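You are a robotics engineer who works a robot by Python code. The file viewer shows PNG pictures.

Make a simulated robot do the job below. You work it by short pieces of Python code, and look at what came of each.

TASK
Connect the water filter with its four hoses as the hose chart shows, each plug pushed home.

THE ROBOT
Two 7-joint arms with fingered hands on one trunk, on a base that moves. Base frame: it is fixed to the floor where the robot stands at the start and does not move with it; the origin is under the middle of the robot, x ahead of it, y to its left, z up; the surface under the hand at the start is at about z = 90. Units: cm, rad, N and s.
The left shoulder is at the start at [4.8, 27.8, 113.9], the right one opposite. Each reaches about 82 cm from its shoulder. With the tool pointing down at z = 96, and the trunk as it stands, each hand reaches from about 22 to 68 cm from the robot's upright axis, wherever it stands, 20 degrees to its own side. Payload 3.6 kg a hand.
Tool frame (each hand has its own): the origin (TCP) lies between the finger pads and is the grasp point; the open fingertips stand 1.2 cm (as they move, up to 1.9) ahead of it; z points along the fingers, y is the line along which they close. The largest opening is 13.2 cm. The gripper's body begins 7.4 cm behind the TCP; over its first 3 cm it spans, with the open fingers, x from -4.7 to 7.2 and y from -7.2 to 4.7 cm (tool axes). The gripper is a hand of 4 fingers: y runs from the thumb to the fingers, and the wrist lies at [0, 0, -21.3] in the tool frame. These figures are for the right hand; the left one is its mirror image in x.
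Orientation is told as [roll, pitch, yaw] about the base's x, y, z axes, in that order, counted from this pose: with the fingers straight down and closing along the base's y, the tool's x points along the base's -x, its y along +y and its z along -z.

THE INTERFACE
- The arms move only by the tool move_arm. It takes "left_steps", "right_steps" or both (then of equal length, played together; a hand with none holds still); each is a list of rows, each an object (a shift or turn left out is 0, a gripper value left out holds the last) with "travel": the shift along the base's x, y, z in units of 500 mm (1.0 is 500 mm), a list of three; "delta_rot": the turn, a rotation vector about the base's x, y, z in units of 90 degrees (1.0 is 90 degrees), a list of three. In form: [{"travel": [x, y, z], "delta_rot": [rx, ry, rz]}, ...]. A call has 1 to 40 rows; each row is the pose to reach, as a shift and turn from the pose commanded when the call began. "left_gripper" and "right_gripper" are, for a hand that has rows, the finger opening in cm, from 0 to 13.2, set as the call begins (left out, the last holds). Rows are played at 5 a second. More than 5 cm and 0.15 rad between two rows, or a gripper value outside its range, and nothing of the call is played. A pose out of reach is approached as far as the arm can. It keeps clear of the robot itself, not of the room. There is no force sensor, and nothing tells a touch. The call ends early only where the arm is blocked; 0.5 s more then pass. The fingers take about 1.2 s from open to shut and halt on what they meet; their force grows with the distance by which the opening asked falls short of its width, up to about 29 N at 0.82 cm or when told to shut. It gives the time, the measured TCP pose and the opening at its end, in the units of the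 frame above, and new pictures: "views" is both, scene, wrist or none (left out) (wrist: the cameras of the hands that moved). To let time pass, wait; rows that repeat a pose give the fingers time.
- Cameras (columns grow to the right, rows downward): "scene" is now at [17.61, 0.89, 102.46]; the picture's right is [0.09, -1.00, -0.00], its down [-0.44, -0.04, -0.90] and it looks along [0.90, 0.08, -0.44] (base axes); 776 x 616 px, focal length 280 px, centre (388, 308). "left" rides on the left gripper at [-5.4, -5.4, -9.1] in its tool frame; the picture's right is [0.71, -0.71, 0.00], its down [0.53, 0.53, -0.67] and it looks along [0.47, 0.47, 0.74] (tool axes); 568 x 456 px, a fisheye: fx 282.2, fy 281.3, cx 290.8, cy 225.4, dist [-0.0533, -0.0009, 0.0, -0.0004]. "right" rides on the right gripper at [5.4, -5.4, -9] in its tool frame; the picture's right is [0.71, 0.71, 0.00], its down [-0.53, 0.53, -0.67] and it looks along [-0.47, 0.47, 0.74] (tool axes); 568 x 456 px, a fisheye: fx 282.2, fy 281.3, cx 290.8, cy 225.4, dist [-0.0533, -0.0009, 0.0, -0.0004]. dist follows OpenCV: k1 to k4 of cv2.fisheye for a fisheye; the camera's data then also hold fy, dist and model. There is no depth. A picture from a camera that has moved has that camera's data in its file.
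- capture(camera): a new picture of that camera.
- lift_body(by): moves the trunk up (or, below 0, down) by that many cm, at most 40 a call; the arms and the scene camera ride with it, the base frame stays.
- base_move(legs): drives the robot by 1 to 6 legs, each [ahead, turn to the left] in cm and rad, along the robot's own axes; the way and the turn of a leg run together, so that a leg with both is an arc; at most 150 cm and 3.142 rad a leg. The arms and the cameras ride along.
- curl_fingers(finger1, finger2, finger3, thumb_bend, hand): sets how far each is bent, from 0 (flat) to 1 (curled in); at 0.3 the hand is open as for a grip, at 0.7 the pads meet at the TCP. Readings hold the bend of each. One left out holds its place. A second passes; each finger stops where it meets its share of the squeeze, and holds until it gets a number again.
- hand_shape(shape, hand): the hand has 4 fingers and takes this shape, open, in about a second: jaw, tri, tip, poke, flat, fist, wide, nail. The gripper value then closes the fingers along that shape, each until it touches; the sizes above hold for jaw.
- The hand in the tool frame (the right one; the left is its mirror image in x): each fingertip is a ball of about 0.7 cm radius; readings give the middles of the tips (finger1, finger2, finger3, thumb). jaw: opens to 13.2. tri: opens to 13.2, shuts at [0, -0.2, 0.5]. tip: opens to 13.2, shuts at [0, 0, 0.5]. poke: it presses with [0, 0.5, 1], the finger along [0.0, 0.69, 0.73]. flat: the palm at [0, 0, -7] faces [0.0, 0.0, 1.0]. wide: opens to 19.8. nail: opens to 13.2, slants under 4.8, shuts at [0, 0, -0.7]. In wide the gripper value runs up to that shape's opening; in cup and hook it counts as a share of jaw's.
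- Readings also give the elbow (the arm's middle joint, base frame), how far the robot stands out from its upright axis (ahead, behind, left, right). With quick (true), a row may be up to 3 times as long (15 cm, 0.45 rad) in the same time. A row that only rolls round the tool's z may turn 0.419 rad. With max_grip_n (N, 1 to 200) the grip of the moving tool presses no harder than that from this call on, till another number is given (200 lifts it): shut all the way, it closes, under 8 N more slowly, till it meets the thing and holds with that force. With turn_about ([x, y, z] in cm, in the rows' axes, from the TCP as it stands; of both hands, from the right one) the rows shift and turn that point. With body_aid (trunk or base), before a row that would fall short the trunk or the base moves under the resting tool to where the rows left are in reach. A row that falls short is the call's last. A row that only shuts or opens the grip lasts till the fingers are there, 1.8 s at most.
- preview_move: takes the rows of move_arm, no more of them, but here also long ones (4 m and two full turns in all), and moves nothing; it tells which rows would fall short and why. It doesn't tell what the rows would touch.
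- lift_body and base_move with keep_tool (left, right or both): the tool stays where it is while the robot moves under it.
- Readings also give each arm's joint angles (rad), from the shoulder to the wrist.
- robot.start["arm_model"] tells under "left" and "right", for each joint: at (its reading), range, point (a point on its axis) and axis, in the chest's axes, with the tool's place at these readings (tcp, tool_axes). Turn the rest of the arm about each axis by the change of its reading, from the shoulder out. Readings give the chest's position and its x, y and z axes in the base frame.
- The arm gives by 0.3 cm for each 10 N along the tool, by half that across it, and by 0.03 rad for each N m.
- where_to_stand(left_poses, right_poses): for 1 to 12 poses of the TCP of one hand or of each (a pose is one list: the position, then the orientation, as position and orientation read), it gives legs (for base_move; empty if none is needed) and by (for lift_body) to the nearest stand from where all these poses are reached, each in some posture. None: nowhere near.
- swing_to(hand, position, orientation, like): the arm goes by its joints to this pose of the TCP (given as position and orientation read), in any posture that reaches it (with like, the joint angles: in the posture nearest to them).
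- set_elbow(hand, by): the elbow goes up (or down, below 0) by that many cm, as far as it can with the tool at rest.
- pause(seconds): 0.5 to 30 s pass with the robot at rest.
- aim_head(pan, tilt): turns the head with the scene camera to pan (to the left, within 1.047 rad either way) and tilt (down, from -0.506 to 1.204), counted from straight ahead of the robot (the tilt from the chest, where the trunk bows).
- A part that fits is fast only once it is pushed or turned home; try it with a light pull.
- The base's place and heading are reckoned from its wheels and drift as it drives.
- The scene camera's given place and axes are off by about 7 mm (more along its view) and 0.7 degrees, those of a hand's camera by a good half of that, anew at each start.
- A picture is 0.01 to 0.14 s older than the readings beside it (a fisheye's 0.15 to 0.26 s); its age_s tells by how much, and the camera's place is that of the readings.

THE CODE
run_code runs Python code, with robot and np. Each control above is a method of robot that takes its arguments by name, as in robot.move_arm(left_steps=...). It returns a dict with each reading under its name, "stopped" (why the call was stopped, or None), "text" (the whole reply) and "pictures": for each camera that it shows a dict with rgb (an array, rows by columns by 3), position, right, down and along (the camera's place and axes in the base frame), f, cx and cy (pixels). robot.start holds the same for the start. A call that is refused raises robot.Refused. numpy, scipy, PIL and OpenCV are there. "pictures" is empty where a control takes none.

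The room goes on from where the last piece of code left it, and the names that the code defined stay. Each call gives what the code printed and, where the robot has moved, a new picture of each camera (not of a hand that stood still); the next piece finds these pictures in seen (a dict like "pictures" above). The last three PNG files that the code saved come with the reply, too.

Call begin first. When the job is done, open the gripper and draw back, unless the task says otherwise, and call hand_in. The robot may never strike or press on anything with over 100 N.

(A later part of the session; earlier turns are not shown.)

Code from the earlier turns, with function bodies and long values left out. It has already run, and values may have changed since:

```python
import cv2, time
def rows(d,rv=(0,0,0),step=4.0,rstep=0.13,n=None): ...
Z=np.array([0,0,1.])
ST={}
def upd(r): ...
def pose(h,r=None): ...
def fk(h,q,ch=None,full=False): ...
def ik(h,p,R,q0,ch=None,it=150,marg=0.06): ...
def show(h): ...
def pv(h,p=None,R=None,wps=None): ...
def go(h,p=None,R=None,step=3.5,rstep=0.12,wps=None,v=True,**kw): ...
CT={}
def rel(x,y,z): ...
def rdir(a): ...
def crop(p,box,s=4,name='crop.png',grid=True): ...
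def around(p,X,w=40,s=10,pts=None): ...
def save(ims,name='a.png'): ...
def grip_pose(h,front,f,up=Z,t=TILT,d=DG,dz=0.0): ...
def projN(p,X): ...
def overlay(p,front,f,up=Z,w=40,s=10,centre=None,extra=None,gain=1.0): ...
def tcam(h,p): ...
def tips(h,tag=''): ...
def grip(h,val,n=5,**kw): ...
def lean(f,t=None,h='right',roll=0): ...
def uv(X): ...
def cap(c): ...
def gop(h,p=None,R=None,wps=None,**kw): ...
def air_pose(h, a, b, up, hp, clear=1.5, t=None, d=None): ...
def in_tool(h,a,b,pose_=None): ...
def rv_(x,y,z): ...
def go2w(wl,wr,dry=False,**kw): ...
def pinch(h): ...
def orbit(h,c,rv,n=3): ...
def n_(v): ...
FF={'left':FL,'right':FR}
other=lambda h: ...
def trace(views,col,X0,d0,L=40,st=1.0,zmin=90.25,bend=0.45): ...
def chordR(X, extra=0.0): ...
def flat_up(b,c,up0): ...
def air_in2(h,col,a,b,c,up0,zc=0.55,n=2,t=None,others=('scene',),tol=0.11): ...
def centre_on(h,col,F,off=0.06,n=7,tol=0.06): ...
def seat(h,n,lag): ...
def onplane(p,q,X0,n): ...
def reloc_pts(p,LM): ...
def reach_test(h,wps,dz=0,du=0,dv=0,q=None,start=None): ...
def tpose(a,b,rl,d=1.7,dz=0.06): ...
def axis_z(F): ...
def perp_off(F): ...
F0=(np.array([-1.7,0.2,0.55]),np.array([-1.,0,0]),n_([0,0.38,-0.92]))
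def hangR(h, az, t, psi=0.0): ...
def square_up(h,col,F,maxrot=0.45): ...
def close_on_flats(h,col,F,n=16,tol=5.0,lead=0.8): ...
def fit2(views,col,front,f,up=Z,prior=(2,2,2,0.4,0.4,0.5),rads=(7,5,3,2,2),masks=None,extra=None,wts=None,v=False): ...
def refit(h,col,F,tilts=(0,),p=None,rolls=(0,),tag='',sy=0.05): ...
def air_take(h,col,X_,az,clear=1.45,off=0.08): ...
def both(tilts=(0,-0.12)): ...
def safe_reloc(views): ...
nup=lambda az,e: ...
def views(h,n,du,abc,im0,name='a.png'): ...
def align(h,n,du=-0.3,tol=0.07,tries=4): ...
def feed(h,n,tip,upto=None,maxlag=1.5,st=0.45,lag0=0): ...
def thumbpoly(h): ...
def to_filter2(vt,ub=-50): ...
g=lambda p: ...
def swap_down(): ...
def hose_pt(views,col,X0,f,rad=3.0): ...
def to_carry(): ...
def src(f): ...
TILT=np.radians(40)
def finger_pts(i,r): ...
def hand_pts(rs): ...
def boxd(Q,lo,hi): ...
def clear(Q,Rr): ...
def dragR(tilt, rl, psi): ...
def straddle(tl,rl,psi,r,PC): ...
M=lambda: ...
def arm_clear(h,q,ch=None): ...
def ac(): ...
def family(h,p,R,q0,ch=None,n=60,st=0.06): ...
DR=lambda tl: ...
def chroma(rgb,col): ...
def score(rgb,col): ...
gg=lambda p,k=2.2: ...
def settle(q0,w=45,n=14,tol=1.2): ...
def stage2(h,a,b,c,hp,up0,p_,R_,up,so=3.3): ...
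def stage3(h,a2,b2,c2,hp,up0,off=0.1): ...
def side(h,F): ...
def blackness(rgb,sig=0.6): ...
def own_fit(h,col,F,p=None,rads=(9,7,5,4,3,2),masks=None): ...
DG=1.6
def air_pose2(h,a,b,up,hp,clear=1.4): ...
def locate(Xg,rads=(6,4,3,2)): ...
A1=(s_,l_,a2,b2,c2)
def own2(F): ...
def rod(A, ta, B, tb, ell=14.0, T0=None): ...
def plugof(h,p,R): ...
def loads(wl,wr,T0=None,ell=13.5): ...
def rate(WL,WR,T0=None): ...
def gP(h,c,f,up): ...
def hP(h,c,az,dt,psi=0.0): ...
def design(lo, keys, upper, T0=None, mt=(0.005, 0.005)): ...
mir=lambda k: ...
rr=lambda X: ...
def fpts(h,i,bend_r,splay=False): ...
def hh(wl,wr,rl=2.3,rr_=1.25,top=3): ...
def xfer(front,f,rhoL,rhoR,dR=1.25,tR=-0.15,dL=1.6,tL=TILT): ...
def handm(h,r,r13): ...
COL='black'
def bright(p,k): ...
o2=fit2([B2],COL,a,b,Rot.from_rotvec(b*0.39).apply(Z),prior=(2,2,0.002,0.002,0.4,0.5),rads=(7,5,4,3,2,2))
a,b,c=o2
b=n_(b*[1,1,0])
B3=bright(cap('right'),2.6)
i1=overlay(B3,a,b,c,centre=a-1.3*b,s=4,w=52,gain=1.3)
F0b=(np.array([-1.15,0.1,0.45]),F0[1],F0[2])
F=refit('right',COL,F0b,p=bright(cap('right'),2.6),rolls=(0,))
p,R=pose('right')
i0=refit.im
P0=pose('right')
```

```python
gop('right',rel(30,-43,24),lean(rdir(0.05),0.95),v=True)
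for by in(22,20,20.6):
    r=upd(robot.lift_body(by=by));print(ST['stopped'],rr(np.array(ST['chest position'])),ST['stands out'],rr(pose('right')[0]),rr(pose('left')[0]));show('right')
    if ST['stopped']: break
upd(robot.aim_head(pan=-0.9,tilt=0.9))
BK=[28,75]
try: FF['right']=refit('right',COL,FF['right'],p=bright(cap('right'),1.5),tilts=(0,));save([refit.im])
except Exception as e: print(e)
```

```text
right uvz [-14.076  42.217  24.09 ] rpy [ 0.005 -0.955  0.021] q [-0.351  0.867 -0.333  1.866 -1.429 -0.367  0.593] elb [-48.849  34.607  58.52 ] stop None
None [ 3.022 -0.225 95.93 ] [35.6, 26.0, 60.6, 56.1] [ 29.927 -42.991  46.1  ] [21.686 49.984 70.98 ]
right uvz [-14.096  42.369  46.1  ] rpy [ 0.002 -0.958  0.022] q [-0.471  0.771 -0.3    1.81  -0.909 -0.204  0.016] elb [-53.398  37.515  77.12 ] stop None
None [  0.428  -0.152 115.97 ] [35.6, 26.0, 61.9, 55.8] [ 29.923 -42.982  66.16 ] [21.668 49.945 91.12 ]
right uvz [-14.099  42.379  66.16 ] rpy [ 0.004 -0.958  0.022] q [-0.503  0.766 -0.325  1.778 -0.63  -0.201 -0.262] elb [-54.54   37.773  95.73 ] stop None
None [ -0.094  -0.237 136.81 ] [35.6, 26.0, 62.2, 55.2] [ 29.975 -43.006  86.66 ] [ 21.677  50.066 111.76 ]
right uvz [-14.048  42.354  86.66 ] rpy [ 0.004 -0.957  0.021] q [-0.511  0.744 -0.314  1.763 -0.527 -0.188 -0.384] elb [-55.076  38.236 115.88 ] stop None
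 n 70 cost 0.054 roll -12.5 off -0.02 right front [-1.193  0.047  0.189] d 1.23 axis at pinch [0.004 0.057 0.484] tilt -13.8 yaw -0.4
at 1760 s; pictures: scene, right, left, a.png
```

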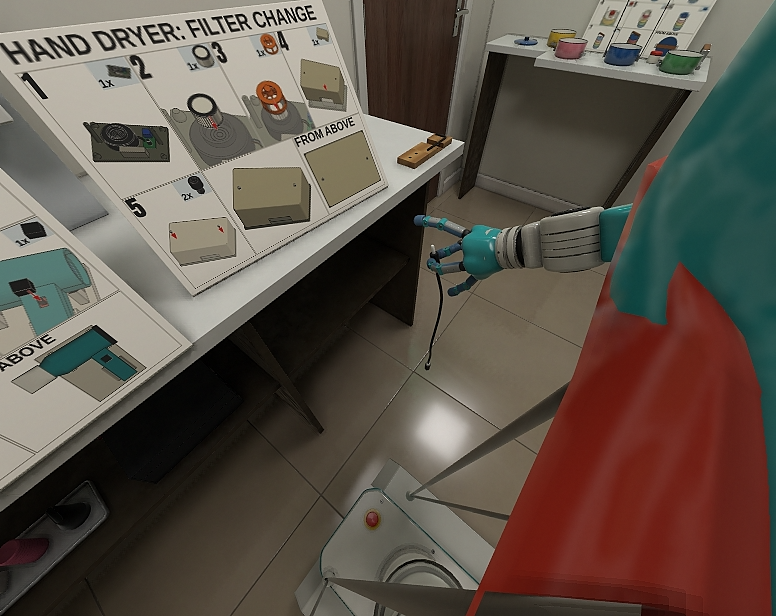

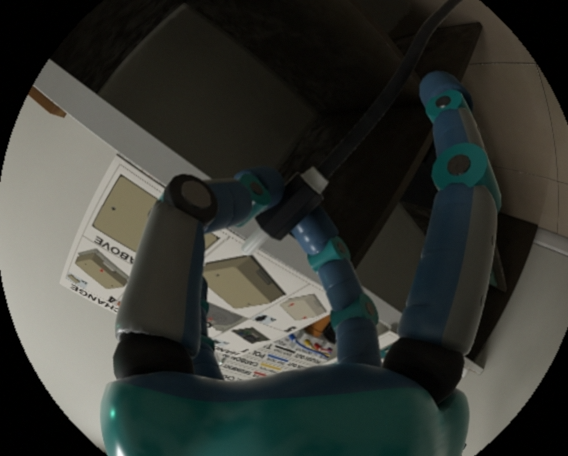

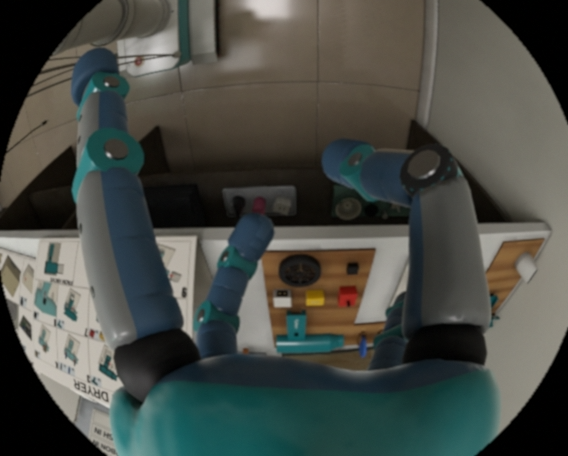

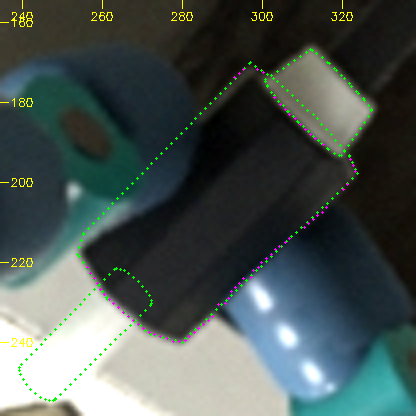

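```python
HR=hangR('right',0.6,-0.15,0.1)
WU=[(rel(34,-48,103),lean(rdir(0.15),1.1)),(rel(37,-46,122),lean(rdir(0.35),1.2)),(rel(38,-36,143),lean(rdir(0.5),1.3)),(rel(41,-20,157),hangR('right',0.6,-0.2,0.1)),(rel(45,-3,159),HR)]
q=np.array(ST['right_joint angles']);st=pose('right')
for w in WU: q=reach_test('right',[w],q=q,start=st);st=w
print(pv('right',wps=WU)[:300])
WL0=[(rel(36,38,122),lean(rdir(0.3),0.2,'left')),(rel(45,22,125),lean(rdir(0),0.3,'left')),grip_pose('left',rel(47.5,11,117.5),-Z,rdir(1.57),t=TILT,d=DG)]
reach_test('left',WL0);print(pv('left',wps=WL0)[:300])
```

```text
dz 0 du 0 dv 0 [(0.0, 0.48)] [-0.643  1.137 -0.065  2.038 -0.336 -0.131 -0.242] elbow [-54.081  30.516 126.385]
dz 0 du 0 dv 0 [(0.002, 0.06)] [-1.092  1.484  0.645  2.224 -0.351  0.033  0.191] elbow [-52.376  27.943 140.287]
dz 0 du 0 dv 0 [(0.001, 0.06)] [-1.002  1.563  1.317  2.345 -1.368  0.446  1.725] elbow [-49.672  27.572 142.808]
dz 0 du 0 dv 0 [(0.0, 0.15)] [-0.843  2.113  1.585  2.16  -1.628  0.604  2.284] elbow [-36.405  31.393 152.929]
dz 0 du 0 dv 0 [(0.241, 0.06)] [-0.736  2.506  1.493  1.995 -2.057  0.605  2.848] elbow [-29.548  39.571 158.989]
right hand would fall short: row 15 (row 15: joint 2 at its end (1 is at the shoulder); short by 3.3 cm and 0.0 rad; another posture of the arm reaches the last pose; with body_aid the robot looks for a place from which the rows are in reach)
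right fingertips at the last pose, as now bent (base fram
dz 0 du 0 dv 0 [(0.0, 0.17), (0.0, 0.2), (0.0, 0.2)] [ 0.792  0.71  -0.492  1.678  1.669 -1.35   0.801] elbow [-15.955 129.46  123.032]
every row is in reach
left fingertips at the last pose, as now bent (base frame): [[63.8, 54.7, 126.8], [67.8, 58.7, 119.0], [67.9, 65.9, 112.6], [63.4, 60.3, 119.0]]
at 1760 s; pictures: scene
```

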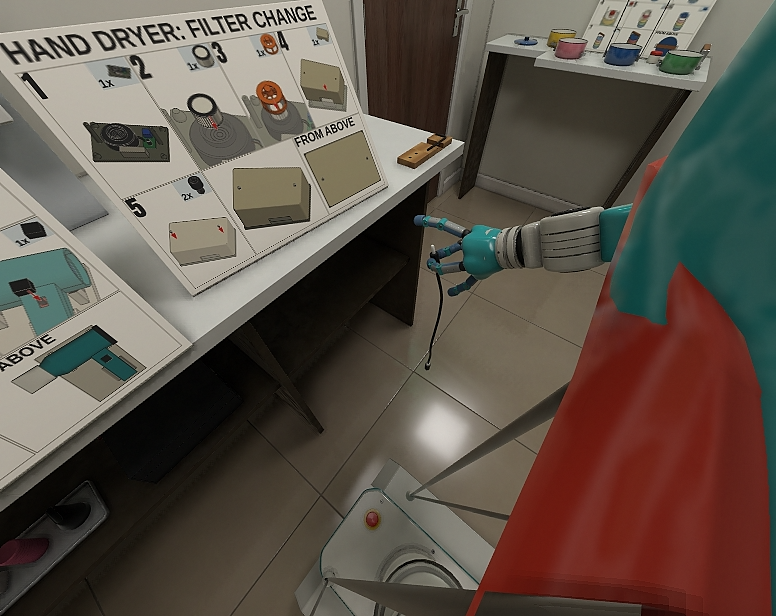

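```python
q,e=ik('right',*WU[-1],[1.6,0.79,-0.59,2.12,0.81,-1.36,-0.74]);st=WU[-1]
WU=[(rel(35,-50,100),lean(rdir(0.1),1.05)),(rel(40,-52,120),lean(rdir(0.2),1.1)),(rel(41,-42,143),lean(rdir(0.4),1.2)),(rel(42,-22,157),hangR('right',0.6,-0.25,0.1)),(rel(45,-3,159),HR)]
for w in WU[-2::-1]+[pose('right')]: q=reach_test('right',[w],q=q,start=st);st=w;print('    elbow rel',rr(fk('right',q,None,True)[2][3]))
```

```text
dz 0 du 0 dv 0 [(0.0, 0.31)] [ 1.178  1.247 -0.076  2.193  1.412 -1.293 -1.018] elbow [-22.569  32.065 141.422]
    elbow rel [ 21.719 -53.508 141.422]
dz 0 du 0 dv 0 [(0.0, 0.27)] [ 0.223  1.138  0.692  2.197  1.491 -1.368 -1.415] elbow [-35.68   28.611 126.539]
    elbow rel [  8.7   -57.294 126.539]
dz 0 du 0 dv 0 [(0.0, 0.28)] [-0.201  0.677  0.677  2.113  1.213 -1.168 -1.895] elbow [-46.237  36.76  113.934]
    elbow rel [ -2.062 -49.417 113.934]
dz 0 du 0 dv 0 [(0.0, 0.4)] [-0.412  0.309  0.482  1.944  1.099 -0.827 -2.312] elbow [-53.06   47.61  109.308]
    elbow rel [ -9.158 -38.744 109.308]
dz 0 du 0 dv 0 [(0.0, 0.42)] [-0.507  0.091  0.305  1.751  1.057 -0.576 -2.58 ] elbow [-55.393  55.049 108.602]
    elbow rel [-11.679 -31.366 108.602]
at 1760 s; pictures: none, as the robot has not moved
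```

```python
r=upd(robot.set_elbow(hand='right',by=-5.5));show('right')
q=np.array(ST['right_joint angles']);st=pose('right')
for w in WU: q=reach_test('right',[w],q=q,start=st);st=w
print(pv('right',wps=WU)[:300])
```

```text
right uvz [-14.021  42.49   86.69 ] rpy [ 0.005 -0.957  0.017] q [-0.557  0.319  0.091  1.759  0.99  -0.367 -2.286] elb [-57.163  49.014 110.69 ] stop None
dz 0 du 0 dv 0 [(0.0, 0.58)] [-0.505  0.545  0.302  1.936  1.13  -0.583 -2.133] elbow [-55.288  41.94  113.249]
dz 0 du 0 dv 0 [(0.0, 0.41)] [-0.359  0.881  0.586  2.102  1.296 -0.912 -1.804] elbow [-49.727  33.086 119.174]
dz 0 du 0 dv 0 [(0.0, 0.29)] [-0.028  1.324  0.742  2.182  1.598 -1.106 -1.414] elbow [-40.926  26.925 131.206]
dz 0 du 0 dv 0 [(0.0, 0.29)] [ 0.178  2.27   0.422  2.123  2.085 -0.334 -1.27 ] elbow [-41.783  34.683 158.219]
dz 0 du 0 dv 0 [(0.228, 0.06)] [-0.748  2.506  1.508  1.999  1.082 -0.61  -0.3  ] elbow [-29.336  39.676 158.872]
every row is in reach
right fingertips at the last pose, as now bent (base frame): [[57.6, 46.3, 151.4], [58.4, 48.3, 158.8], [59.4, 48.4, 166.4], [58.9, 46.2, 159.0]]
at 1763 s; pictures: scene
```

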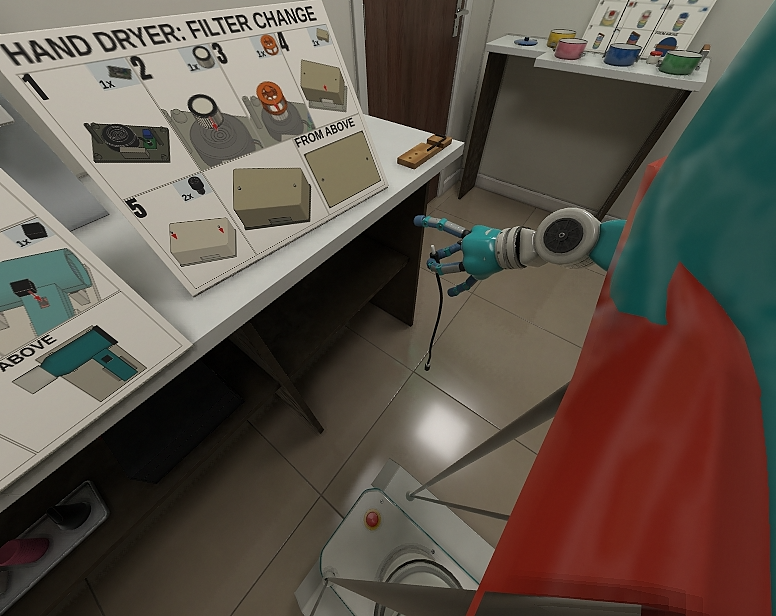

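```python
go2w([WL0[0],WL0[1],WL0[2]],[WU[0],(rel(38,-52,120),WU[1][1]),(rel(39,-44,138),lean(rdir(0.35),1.2))],step=3.0,rstep=0.13)
FF['right']=refit('right',COL,FF['right']);save([refit.im])
q=np.array(ST['right_joint angles']);st=pose('right')
for w in WU[3:]: q=reach_test('right',[w],q=q,start=st);st=w
```

```text
left uvz [  5.044  96.198 119.35 ] rpy [-0.    -0.869 -1.595] q [ 0.829  0.768 -0.571  1.686  1.724 -1.281  0.801] elb [-15.623 130.816 124.5  ] stop None
right uvz [ -5.205  41.075 137.9  ] rpy [ 0.    -1.194  0.331] q [-0.251  1.199  0.845  2.271  1.555 -1.052 -1.48 ] elb [-45.661  27.788 127.76 ] stop None
 n 68 cost 0.043 roll -18.6 off 0.00 right front [-1.181  0.002  0.092] d 1.25 axis at pinch [-0.003  0.054  0.501] tilt -19.1 yaw -2.4
dz 0 du 0 dv 0 [(0.001, 0.2)] [ 0.088  2.216  0.548  2.121  1.968 -0.395 -1.179] elbow [-40.727  33.624 157.086]
dz 0 du 0 dv 0 [(0.231, 0.06)] [-0.744  2.506  1.507  2.001  1.082 -0.611 -0.296] elbow [-29.279  39.584 158.895]
at 1771 s; pictures: scene, right, left, a.png
```

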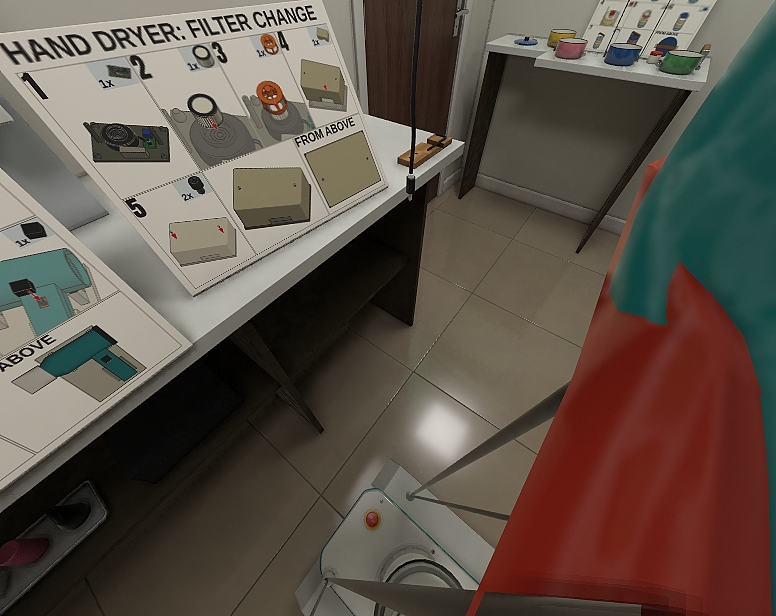

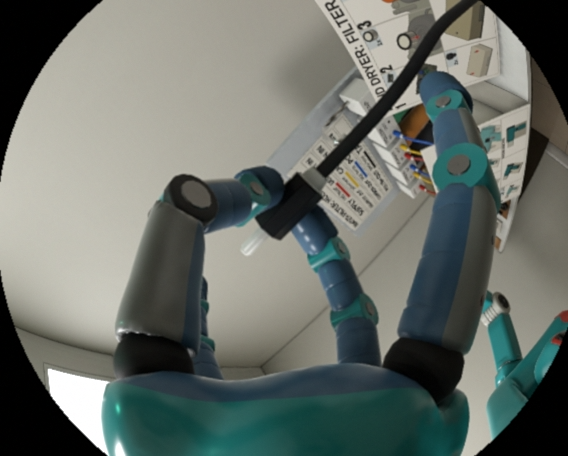

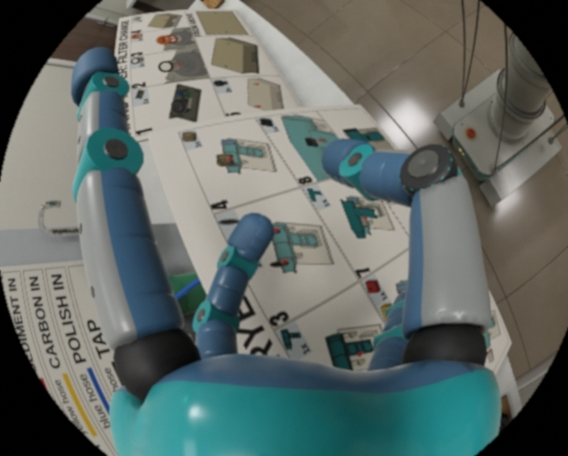

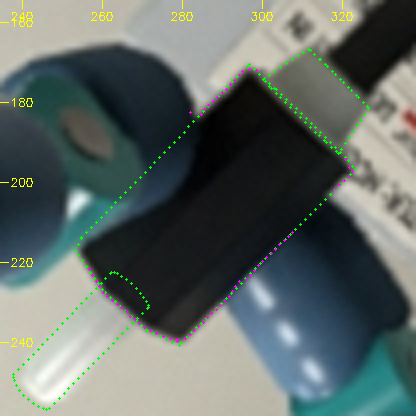

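```python
grip('left',2.7,4);upd(robot.pause(seconds=0.5));PL=cap('left');ftl=np.array(ST['left_fingertips'])
def plane_view(h,rgb):
    yy,zz=np.meshgrid(np.arange(-4,4,0.0125),np.arange(3,-3,-0.0125));X=np.stack([0*yy,yy,zz],-1).reshape(-1,3)
    q=projN(CT[h],X).reshape(*yy.shape,2).astype(np.float32);im=cv2.remap(rgb,q[...,0],q[...,1],cv2.INTER_CUBIC)
    for k in range(-3,4): cv2.line(im,(320+80*k,0),(320+80*k,479),(255,255,0),1)
    for k in range(-2,3): cv2.line(im,(0,240-80*k),(639,240-80*k),(255,255,0),1)
    return im
print(ftl)
RV=A1[1]['rgb'];print('right pic tips unknown; using bench picture')
save([plane_view('left',gg(PL,1.4)),plane_view('right',gg(B3,1.0))])
print(CT['left']['position'],CT['right']['position'])
```

```text
grip 2.7 bend [0.09, 0.62, 0.09, 0.62] f2 [-0.04  2.04  0.62] th [ 0.   -2.01  0.5 ] dist 4.05 f1 [-9.2  -0.01 -0.65] f3 [ 9.25 -0.01 -0.62] open 2.64
[[-9.2  -0.01 -0.65]
 [-0.04  2.04  0.62]
 [ 9.25 -0.01 -0.62]
 [ 0.   -2.01  0.5 ]]
right pic tips unknown; using bench picture
[-4.974 -4.719 -8.779] [ 5.194 -5.058 -8.799]
at 1774 s; pictures: scene, left, a.png
```

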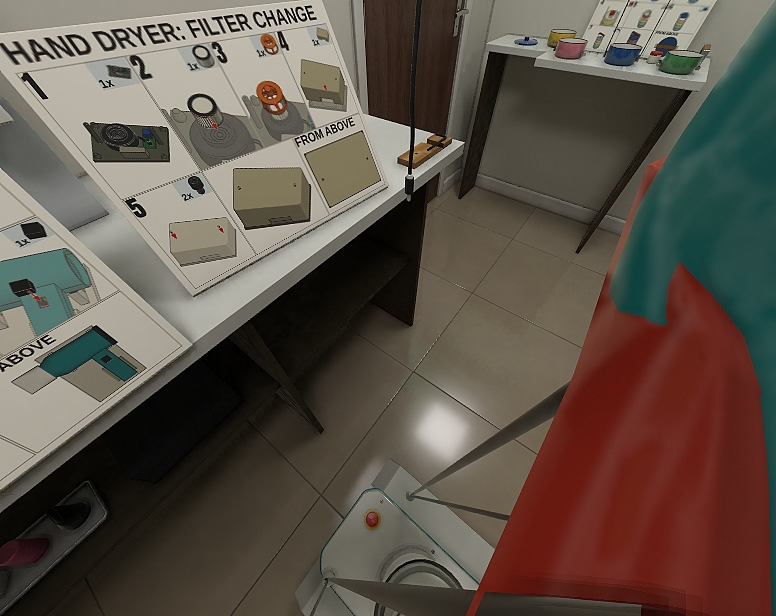

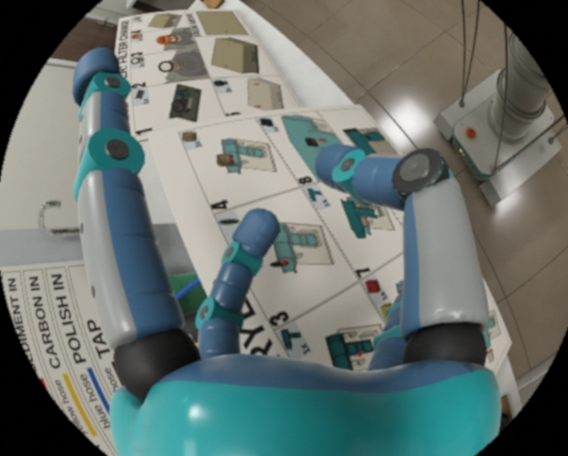

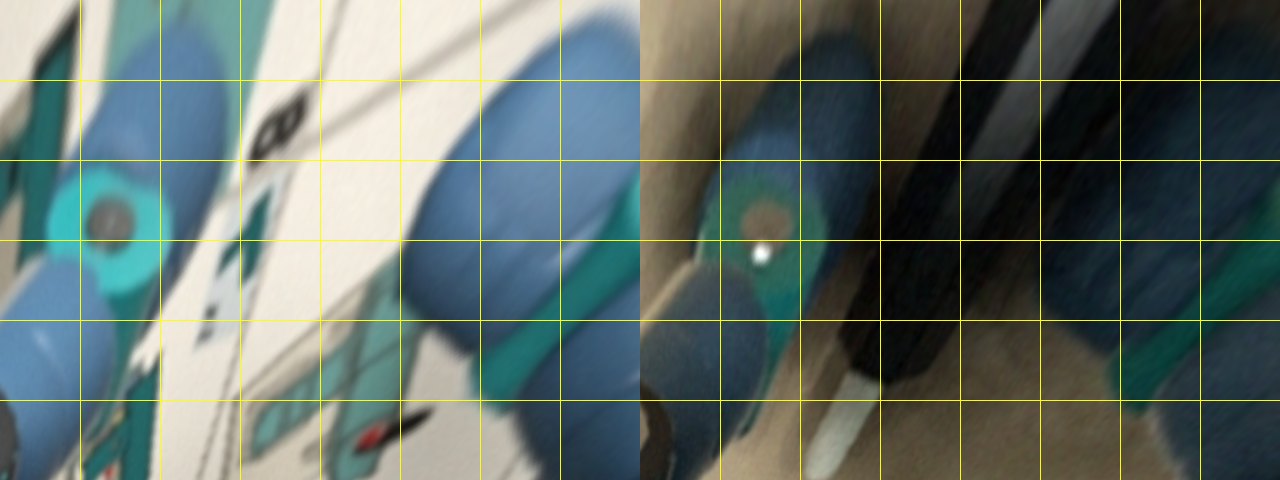

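```python
def handm(h,r,r13):
    P={'f1':fpts(h,0,r13,1),'f2':fpts(h,1,r),'f3':fpts(h,2,r13,1),'th':fpts(h,3,r)};P={k:(x,0.78) for k,x in P.items()}
    an=np.arange(16)*np.pi/8;q=3.4-0.5*abs(np.sin(2*an));P['palm']=(np.vstack([np.c_[q*np.cos(an),q*np.sin(an),np.full(16,-8.3)],[[0,0,-8.3]]]),1.0)
    P['neck']=(np.array([[0,0,-11.],[0,0,-14],[0,0,-17]]),3.4);P['wrist']=(np.array([[0,0,-21.3]]),5.6);P['cam']=(np.array([[6.1*(-1 if h=='left' else 1),-6.1,-10.3]]),2.4);return P
def Fpose(h,F,front,f,up):
    # tool pose that puts the held plug F at front/f with the hand on the side 'up'
    f=n_(f);up=n_(up-f*(up@f));bT=n_(F[1]);uT=n_(np.array([0,0,-1.])+bT*bT[2])
    R=np.c_[f,up,np.cross(f,up)]@np.c_[bT,uT,np.cross(bT,uT)].T;return np.array(front)-R@F[0],R
XB=rel(49,-1,158);fB=n_(rv_(0.05,0,1))
for azl,azr in((-0.5,0.75),(-0.65,0.92),(-0.8,1.08)):
    wr=Fpose('right',FF['right'],XB,fB,-rdir(azr));wl=grip_pose('left',XB,fB,-rdir(azl),t=TILT,d=1.6)
    print('sep %.0f'%np.degrees(azr-azl),'open',hh(wl,wr,rl=2.05),'shut',hh(wl,wr,rl=1.25,top=1),[hh((wl[0]-k*wl[1][:,2],wl[1]),wr,rl=2.05,top=1)[0] for k in(1,2,3,5)])
    W2=[(rel(45,-30,140),lean(rdir(0.5),1.2)),(rel(48,-12,148),Fpose('right',FF['right'],XB,fB,-rdir(0.7))[1]),wr]
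    reach_test('right',W2)
    WL2=[gP('left',rel(47,15,123),rv_(0.35,0.45,-0.8),rv_(0.1,0.85,0.5)),gP('left',rel(47,18,131),rv_(0.6,0.65,-0.35),rv_(0.1,0.4,0.9)),gP('left',rel(48,19,140),rv_(0.75,0.58,0.2),Z),gP('left',rel(48,18,149),rv_(0.62,0.2,0.72),Z),(wl[0]-6*wl[1][:,2]+5*rdir(1.57),wl[1]),(wl[0]-5*wl[1][:,2],wl[1]),wl]
    reach_test('left',WL2)
```

```text
sep 72 open [(0.47, 'th', 'f2'), (0.48, 'f2', 'th'), (0.66, 'f2', 'f1')] shut [(-0.1, 'th', 'f2')] [(0.36, 'th', 'f2'), (0.72, 'th', 'f2'), (1.4, 'th', 'f2'), (2.28, 'f2', 'f1')]
dz 0 du 0 dv 0 [(0.001, 0.19), (0.0, 0.19), (0.0, 0.41)] [ 1.673  0.781 -0.66   1.812  1.208 -1.232 -0.868] elbow [-11.849  46.753 147.806]
dz 0 du 0 dv 0 [(0.0, 0.46), (0.0, 0.08), (0.001, 0.06), (0.0, 0.06), (0.0, 0.07), (0.0, 0.18), (0.0, 0.32)] [ 2.043  0.725 -1.751  2.051 -0.398 -1.507  0.7  ] elbow [-11.663 118.462 155.187]
sep 90 open [(0.82, 'th', 'th'), (0.82, 'th', 'f2'), (0.86, 'f2', 'f2')] shut [(0.19, 'th', 'f2')] [(0.63, 'f2', 'f2'), (0.74, 'f2', 'f2'), (1.14, 'f2', 'f2'), (2.5, 'f2', 'f2')]
dz 0 du 0 dv 0 [(0.001, 0.19), (0.0, 0.19), (0.0, 0.41)] [ 1.614  0.791 -0.609  1.751  1.377 -1.133 -1.099] elbow [-11.797  45.872 146.287]
dz 0 du 0 dv 0 [(0.0, 0.46), (0.0, 0.08), (0.001, 0.06), (0.0, 0.06), (0.003, 0.06), (0.0, 0.2), (0.0, 0.32)] [ 2.215  0.726 -1.993  2.047 -0.45  -1.475  1.028] elbow [-14.167 117.53  159.139]
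sep 108 open [(0.42, 'f2', 'f2'), (0.45, 'th', 'th'), (1.12, 'th', 'f2')] shut [(-0.09, 'th', 'th')] [(0.15, 'f2', 'f2'), (0.36, 'f2', 'f2'), (0.94, 'f2', 'f2'), (2.56, 'f2', 'f2')]
dz 0 du 0 dv 0 [(0.001, 0.19), (0.0, 0.19), (0.0, 0.42)] [ 1.57   0.775 -0.563  1.666  1.557 -1.094 -1.344] elbow [-11.519  45.819 145.004]
dz 0 du 0 dv 0 [(0.0, 0.46), (0.0, 0.08), (0.001, 0.06), (0.0, 0.06), (0.004, 0.06), (0.0, 0.12), (0.0, 0.23)] [ 2.409  0.631 -2.288  2.015 -0.495 -1.524  1.413] elbow [-17.201 113.933 162.918]
at 1774 s; pictures: none, as the robot has not moved
```

```python
azl,azr=-0.65,0.92
wr=Fpose('right',FF['right'],XB,fB,-rdir(azr));wl=grip_pose('left',XB,fB,-rdir(azl),t=TILT,d=1.6)
W2=[(rel(43,-36,139),lean(rdir(0.45),1.2)),(rel(46,-26,141),lean(rdir(0.55),1.2)),(rel(48,-14,147),Fpose('right',FF['right'],XB,fB,-rdir(0.7))[1]),(rel(48.5,-7,153),Fpose('right',FF['right'],XB,fB,-rdir(0.85))[1]),wr]
WL2=[gP('left',rel(49,16,123),rv_(0.35,0.45,-0.8),rv_(0.1,0.85,0.5)),gP('left',rel(52,19,131),rv_(0.6,0.65,-0.35),rv_(0.1,0.4,0.9)),gP('left',rel(53,20,140),rv_(0.75,0.58,0.2),Z),gP('left',rel(53,19,149),rv_(0.62,0.2,0.72),Z),(wl[0]-7*wl[1][:,2]+3*rdir(1.57)+1.5*Z,wl[1])]
reach_test('left',WL2)
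go2w(WL2[:3],W2[:3],step=3.0,rstep=0.14)
go2w(WL2[3:],W2[3:],step=3.0,rstep=0.14)
upd(robot.aim_head(pan=0,tilt=-0.35));upd(robot.pause(seconds=0.5))
FF['right']=refit('right',COL,FF['right']);save([refit.im])
```

```text
dz 0 du 0 dv 0 [(0.0, 0.46), (0.0, 0.14), (0.001, 0.06), (0.0, 0.07), (0.0, 0.12)] [ 1.772  0.996 -1.604  2.331 -0.66  -1.372  0.658] elbow [-12.532 128.167 149.356]
left uvz [  9.899 104.296 140.39 ] rpy [-0.004  0.899 -2.512] q [ 2.033  0.845 -1.545  1.798  1.265 -1.785  0.344] elb [-13.041 122.009 155.72 ] stop None
right uvz [  4.628  70.632 146.91 ] rpy [-0.035 -1.202  0.72 ] q [ 1.211  1.117 -0.475  2.166  1.232 -1.103 -0.929] elb [-18.772  34.585 139.42 ] stop None
left uvz [  1.409  90.707 153.2  ] rpy [ 3.088  0.906 -0.716] q [ 1.977  0.979 -1.833  2.33  -0.639 -1.482  0.81 ] elb [-13.984 126.367 153.7  ] stop None
right uvz [  5.806  83.621 157.01 ] rpy [-0.001 -1.206  0.911] q [ 1.616  0.768 -0.588  1.735  1.367 -1.159 -1.107] elb [-11.631  46.135 146.05 ] stop None
 n 68 cost 0.046 roll -16.6 off 0.03 right front [-1.196  0.018  0.132] d 1.25 axis at pinch [-0.01   0.058  0.523] tilt -18.2 yaw -1.9
at 1783 s; pictures: scene, right, left, a.png
```

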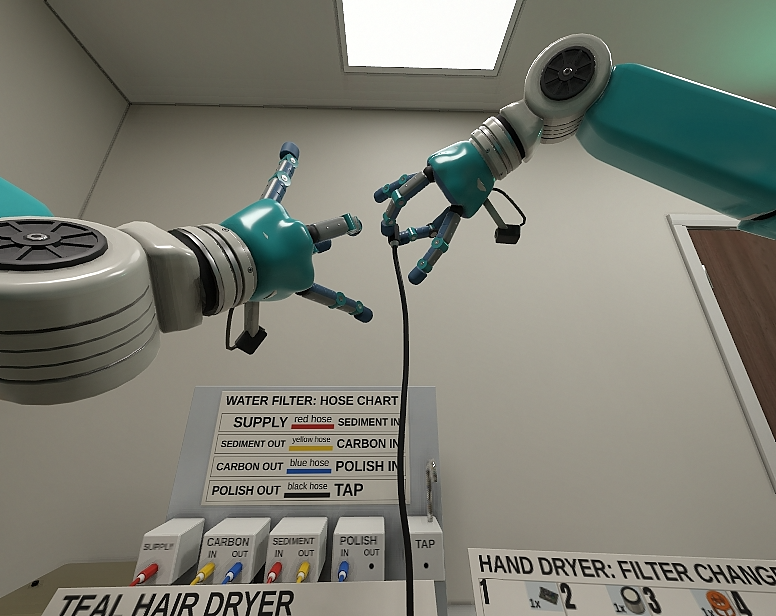

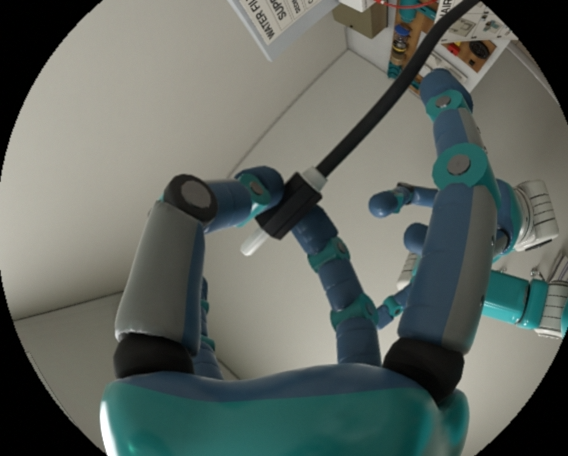

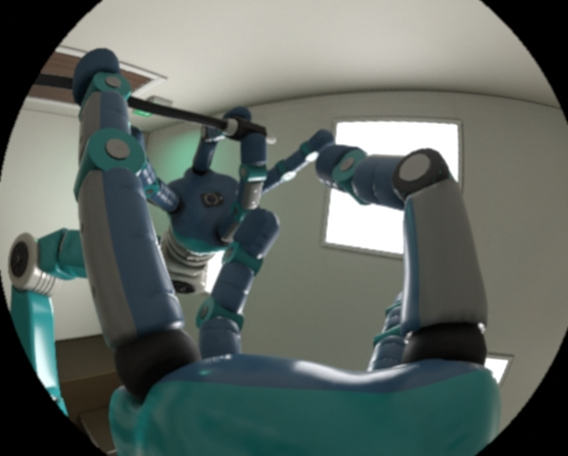

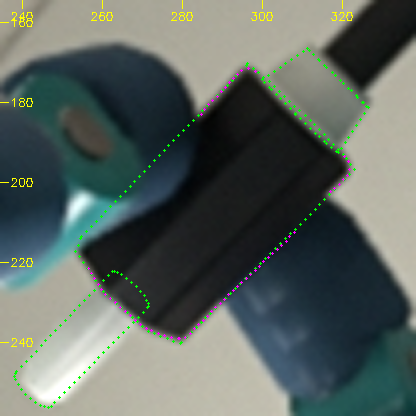

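```python
def held(h):
    t,R=pose(h);F=FF[h];return t+R@F[0],R@F[1],R@F[2]
a,b,c=held('right');s_,l_,r_=cap('scene'),cap('left'),refit.p
COOL=0.0
P=trace([s_,l_,r_],COL,a-3.2*b,-b,L=8,zmin=0);hp=P[7]+0.3*n_(P[8]-P[6]);print([rr(x).round(2).tolist() for x in P[::2]],rr(a),b)
up0=-rdir(azl);p_,R_,up=air_pose('left',a,b,up0,hp,clear=1.4)
print(hh((p_,R_),pose('right'),rl=2.05),[hh((p_-k*R_[:,2],R_),pose('right'),rl=2.05,top=1)[0] for k in(1,2,3,5)])
save([overlay(l_,a,b,c,centre=a-1.3*b,s=6,w=35,gain=1.5),overlay(s_,a,b,c,centre=a-1.3*b,s=10,w=21,gain=1.5),around(l_,hp,52,4,P)[:416,:416].copy() if 0 else cv2.resize(around(l_,P[5],70,3,P),(420,420)),cv2.resize(around(s_,P[5],42,5,P),(420,420))])
```

```text
[[48.92, -0.88, 154.89], [48.95, -1.2, 152.91], [48.91, -1.5, 150.94], [48.96, -1.88, 148.97], [49.15, -2.16, 147.0]] [ 49.083  -0.827 158.082] [ 0.053 -0.002  0.999]
hose offset 0.56 at 8.8, yaw 0.096
[(0.81, 'th', 'th'), (0.81, 'th', 'f2'), (0.87, 'f2', 'f2')] [(0.66, 'f2', 'f2'), (0.81, 'f2', 'f2'), (1.24, 'f2', 'f2'), (2.63, 'f2', 'f2')]
at 1783 s; pictures: a.png
```

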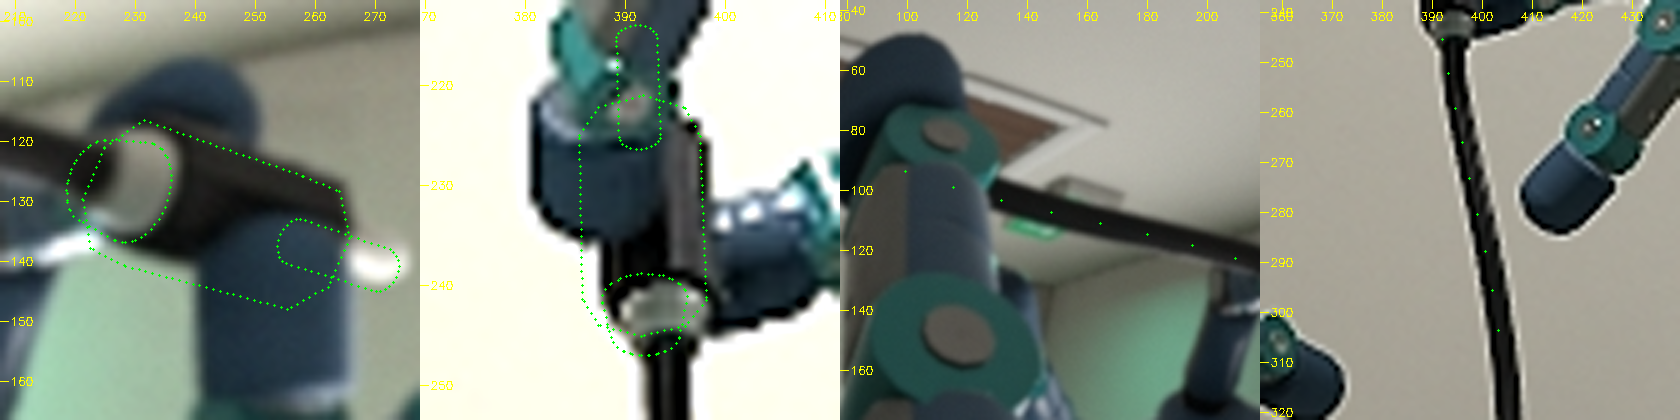

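```python
p_,R_,up=air_pose('left',a,b,up0,hp,clear=1.25);zl=R_[:,2]
gop('left',wps=[(p_-5*zl,R_),(p_-2.5*zl,R_),(p_-1.0*zl,R_),(p_-0.15*zl,R_)],step=1.3,v=False);upd(robot.pause(seconds=0.6))
def look_xfer(h,tag=''):
    o=other(h);COOL_=COOL
    FF[o]=refit(o,COL,FF[o]);io=refit.im;a,b,c=held(o);t,R=pose(h);Fo=(R.T@(a-t),R.T@b,R.T@c)
    p=cap(h);F=fit2([tcam(h,p)],COL,*Fo,rads=(6,4,3,2,2),prior=(0.5,0.5,0.5,0.02,0.02,0.1),extra=lambda a,b,c:[(a[1]-Fo[0][1])/0.25]*12)
    for n,f_ in(('via other',Fo),('own',F)): print(n,'off %.2f'%perp_off(f_),end=' ');in_tool(h,f_[0],f_[1],(np.zeros(3),np.eye(3)))
    print('cost %.3f n %d'%(fit2.cost,len(fit2.ob)));im=overlay(tcam(h,p),*F,centre=np.array([0,0.1,0.5]),s=4,w=52,gain=1.4);q=projN(CT[h],np.array([0,0.1,0.5]))[0].astype(int)
    for o_ in fit2.ob: cv2.circle(im,tuple(((o_[6:8]-q+52.5)*4).astype(int)),1,(255,0,255),-1)
    look_xfer.ims=[im,io];return F,Fo
COOL=0.7
F,Fo=look_xfer('left');tips('left');save(look_xfer.ims)
```

```text
hose offset 0.56 at 8.8, yaw 0.079
 n 43 cost 0.163 roll 20.0 off -0.02 right front [-1.161  0.056  0.164] d 1.21 axis at pinch [0.006 0.026 0.479] tilt -15.1 yaw 1.4
via other off 0.12 left front [1.178 0.004 1.527] d 1.54 axis at pinch [-0.05   0.215  0.618] tilt 36.5 yaw -7.9
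own off 0.19 left front [ 1.141 -0.021  1.618] d 1.58 axis at pinch [-0.108  0.106  0.653] tilt 37.7 yaw -4.6
cost 0.157 n 75
 bend [0.09, 0.62, 0.09, 0.62] f2 [-0.04  2.04  0.62] th [ 0.   -2.01  0.5 ] dist 4.05 f1 [-9.2  -0.01 -0.65] f3 [ 9.25 -0.01 -0.62] open 2.63
at 1786 s; pictures: scene, left, a.png
```

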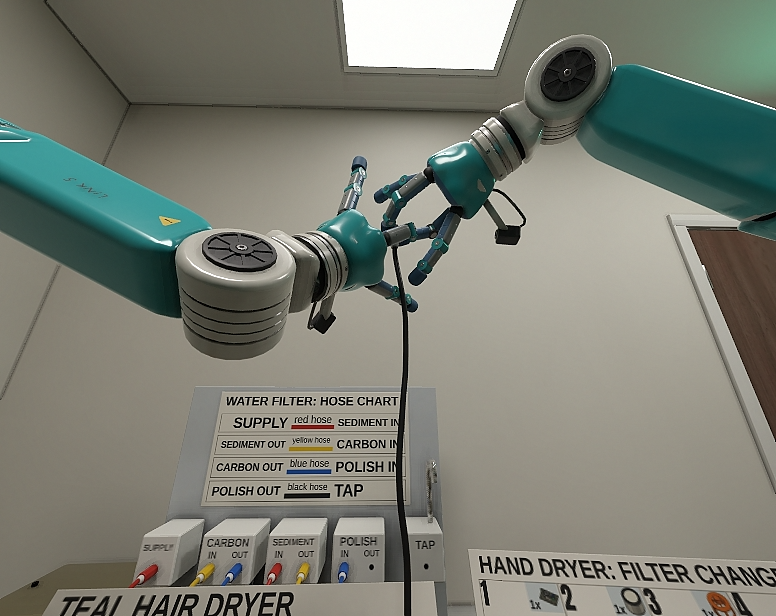

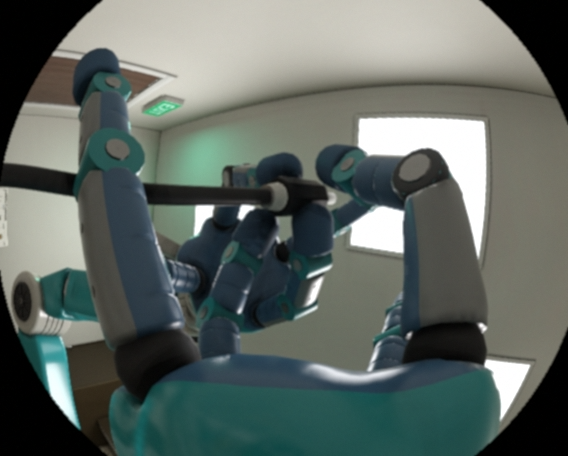

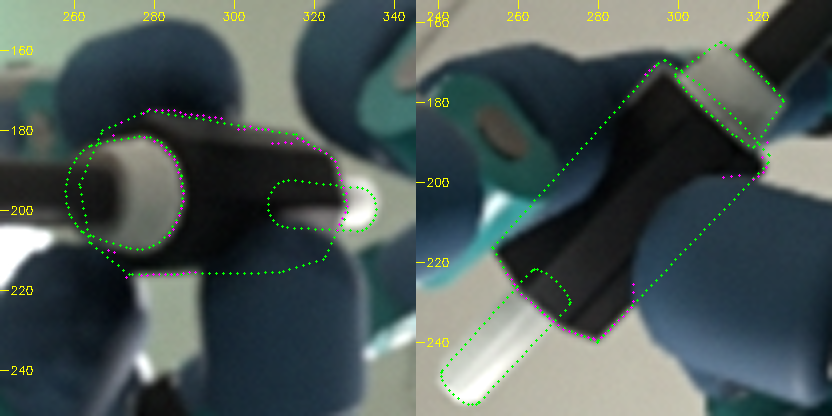

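```python
def upT_(F): return n_([-F[1][2]*np.sign(F[1][0]),0,abs(F[1][0])])
def trim(h,F,off=-0.05,d=1.6,k=0.9):
    err=F[0]-(np.array([0,0.1,0.5])+off*upT_(F)+d*F[1]);e2=upT_(F)*(err@upT_(F))+F[1]*(err@F[1])*0.7+np.array([0,err[1]*0.5,0])
    upd(robot.move_arm(**{h+'_steps':rows(pose(h)[1]@e2*k,n=1)}));upd(robot.pause(seconds=0.5))
orbit('left',pinch('left'),pose('left')[1][:,1]*0.055,n=1)
F,Fo=look_xfer('left')
for i in range(3):
    if abs(perp_off(F)+0.05)<0.05: break
    trim('left',F);F,Fo=look_xfer('left')
i1=look_xfer.ims[0]
assert abs(perp_off(F)+0.05)<0.1
grip('left',0.5,7,max_grip_n=5)
FF['left']=refit('left',COL,F);save([i1,refit.im,crop(gg(cap('right'),1.5),(240,150,344,254),4,None)])
```

```text
n 41 cost 0.117 roll -14.2 off 0.05 right front [-1.207  0.025  0.173] d 1.25 axis at pinch [-0.015  0.042  0.545] tilt -17.3 yaw -0.8
via other off 0.14 left front [ 1.09  -0.154  1.671] d 1.60 axis at pinch [-0.093  0.     0.604] tilt 42.1 yaw -5.5
own off 0.16 left front [ 1.058 -0.108  1.658] d 1.56 axis at pinch [-0.102  0.039  0.62 ] tilt 41.8 yaw -5.4
cost 0.157 n 71
 n 40 cost 0.067 roll -18.3 off 0.05 right front [-1.204  0.04   0.176] d 1.25 axis at pinch [-0.016  0.039  0.55 ] tilt -17.5 yaw 0.0
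via other off -0.11 left front [ 1.329 -0.159  1.516] d 1.68 axis at pinch [ 0.075 -0.003  0.414] tilt 41.3 yaw -5.3
own off 0.02 left front [ 1.204 -0.102  1.583] d 1.62 axis at pinch [-0.007  0.048  0.514] tilt 41.5 yaw -5.3
cost 0.185 n 72
 n 39 cost 0.090 roll -17.0 off 0.05 right front [-1.208  0.035  0.171] d 1.25 axis at pinch [-0.016  0.04   0.551] tilt -17.7 yaw -0.2
via other off -0.12 left front [ 1.334 -0.148  1.519] d 1.68 axis at pinch [0.081 0.004 0.409] tilt 41.5 yaw -5.2
own off 0.03 left front [ 1.194 -0.091  1.596] d 1.62 axis at pinch [-0.014  0.059  0.524] tilt 41.6 yaw -5.3
cost 0.174 n 74
 n 37 cost 0.076 roll -18.5 off 0.05 right front [-1.202  0.039  0.173] d 1.25 axis at pinch [-0.014  0.042  0.545] tilt -17.4 yaw -0.2
via other off -0.09 left front [1.299 0.006 1.527] d 1.65 axis at pinch [0.071 0.162 0.443] tilt 41.5 yaw -5.5
own off -0.02 left front [ 1.252 -0.036  1.576] d 1.65 axis at pinch [0.018 0.112 0.495] tilt 41.2 yaw -5.2
cost 0.173 n 66
grip 0.5 bend [0.18, 0.66, 0.18, 0.67] f2 [0.02 1.31 0.55] th [-0.07 -1.18  0.5 ] dist 2.49 f1 [-8.32 -0.07  0.04] f3 [ 8.31 -0.06  0.09] open 1.09
 n 41 cost 0.149 roll -5.7 off 0.07 left front [0.935 0.031 1.656] d 1.48 axis at pinch [-0.053  0.061  0.549] tilt 48.3 yaw -1.1
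at 1792 s; pictures: scene, left, a.png
```

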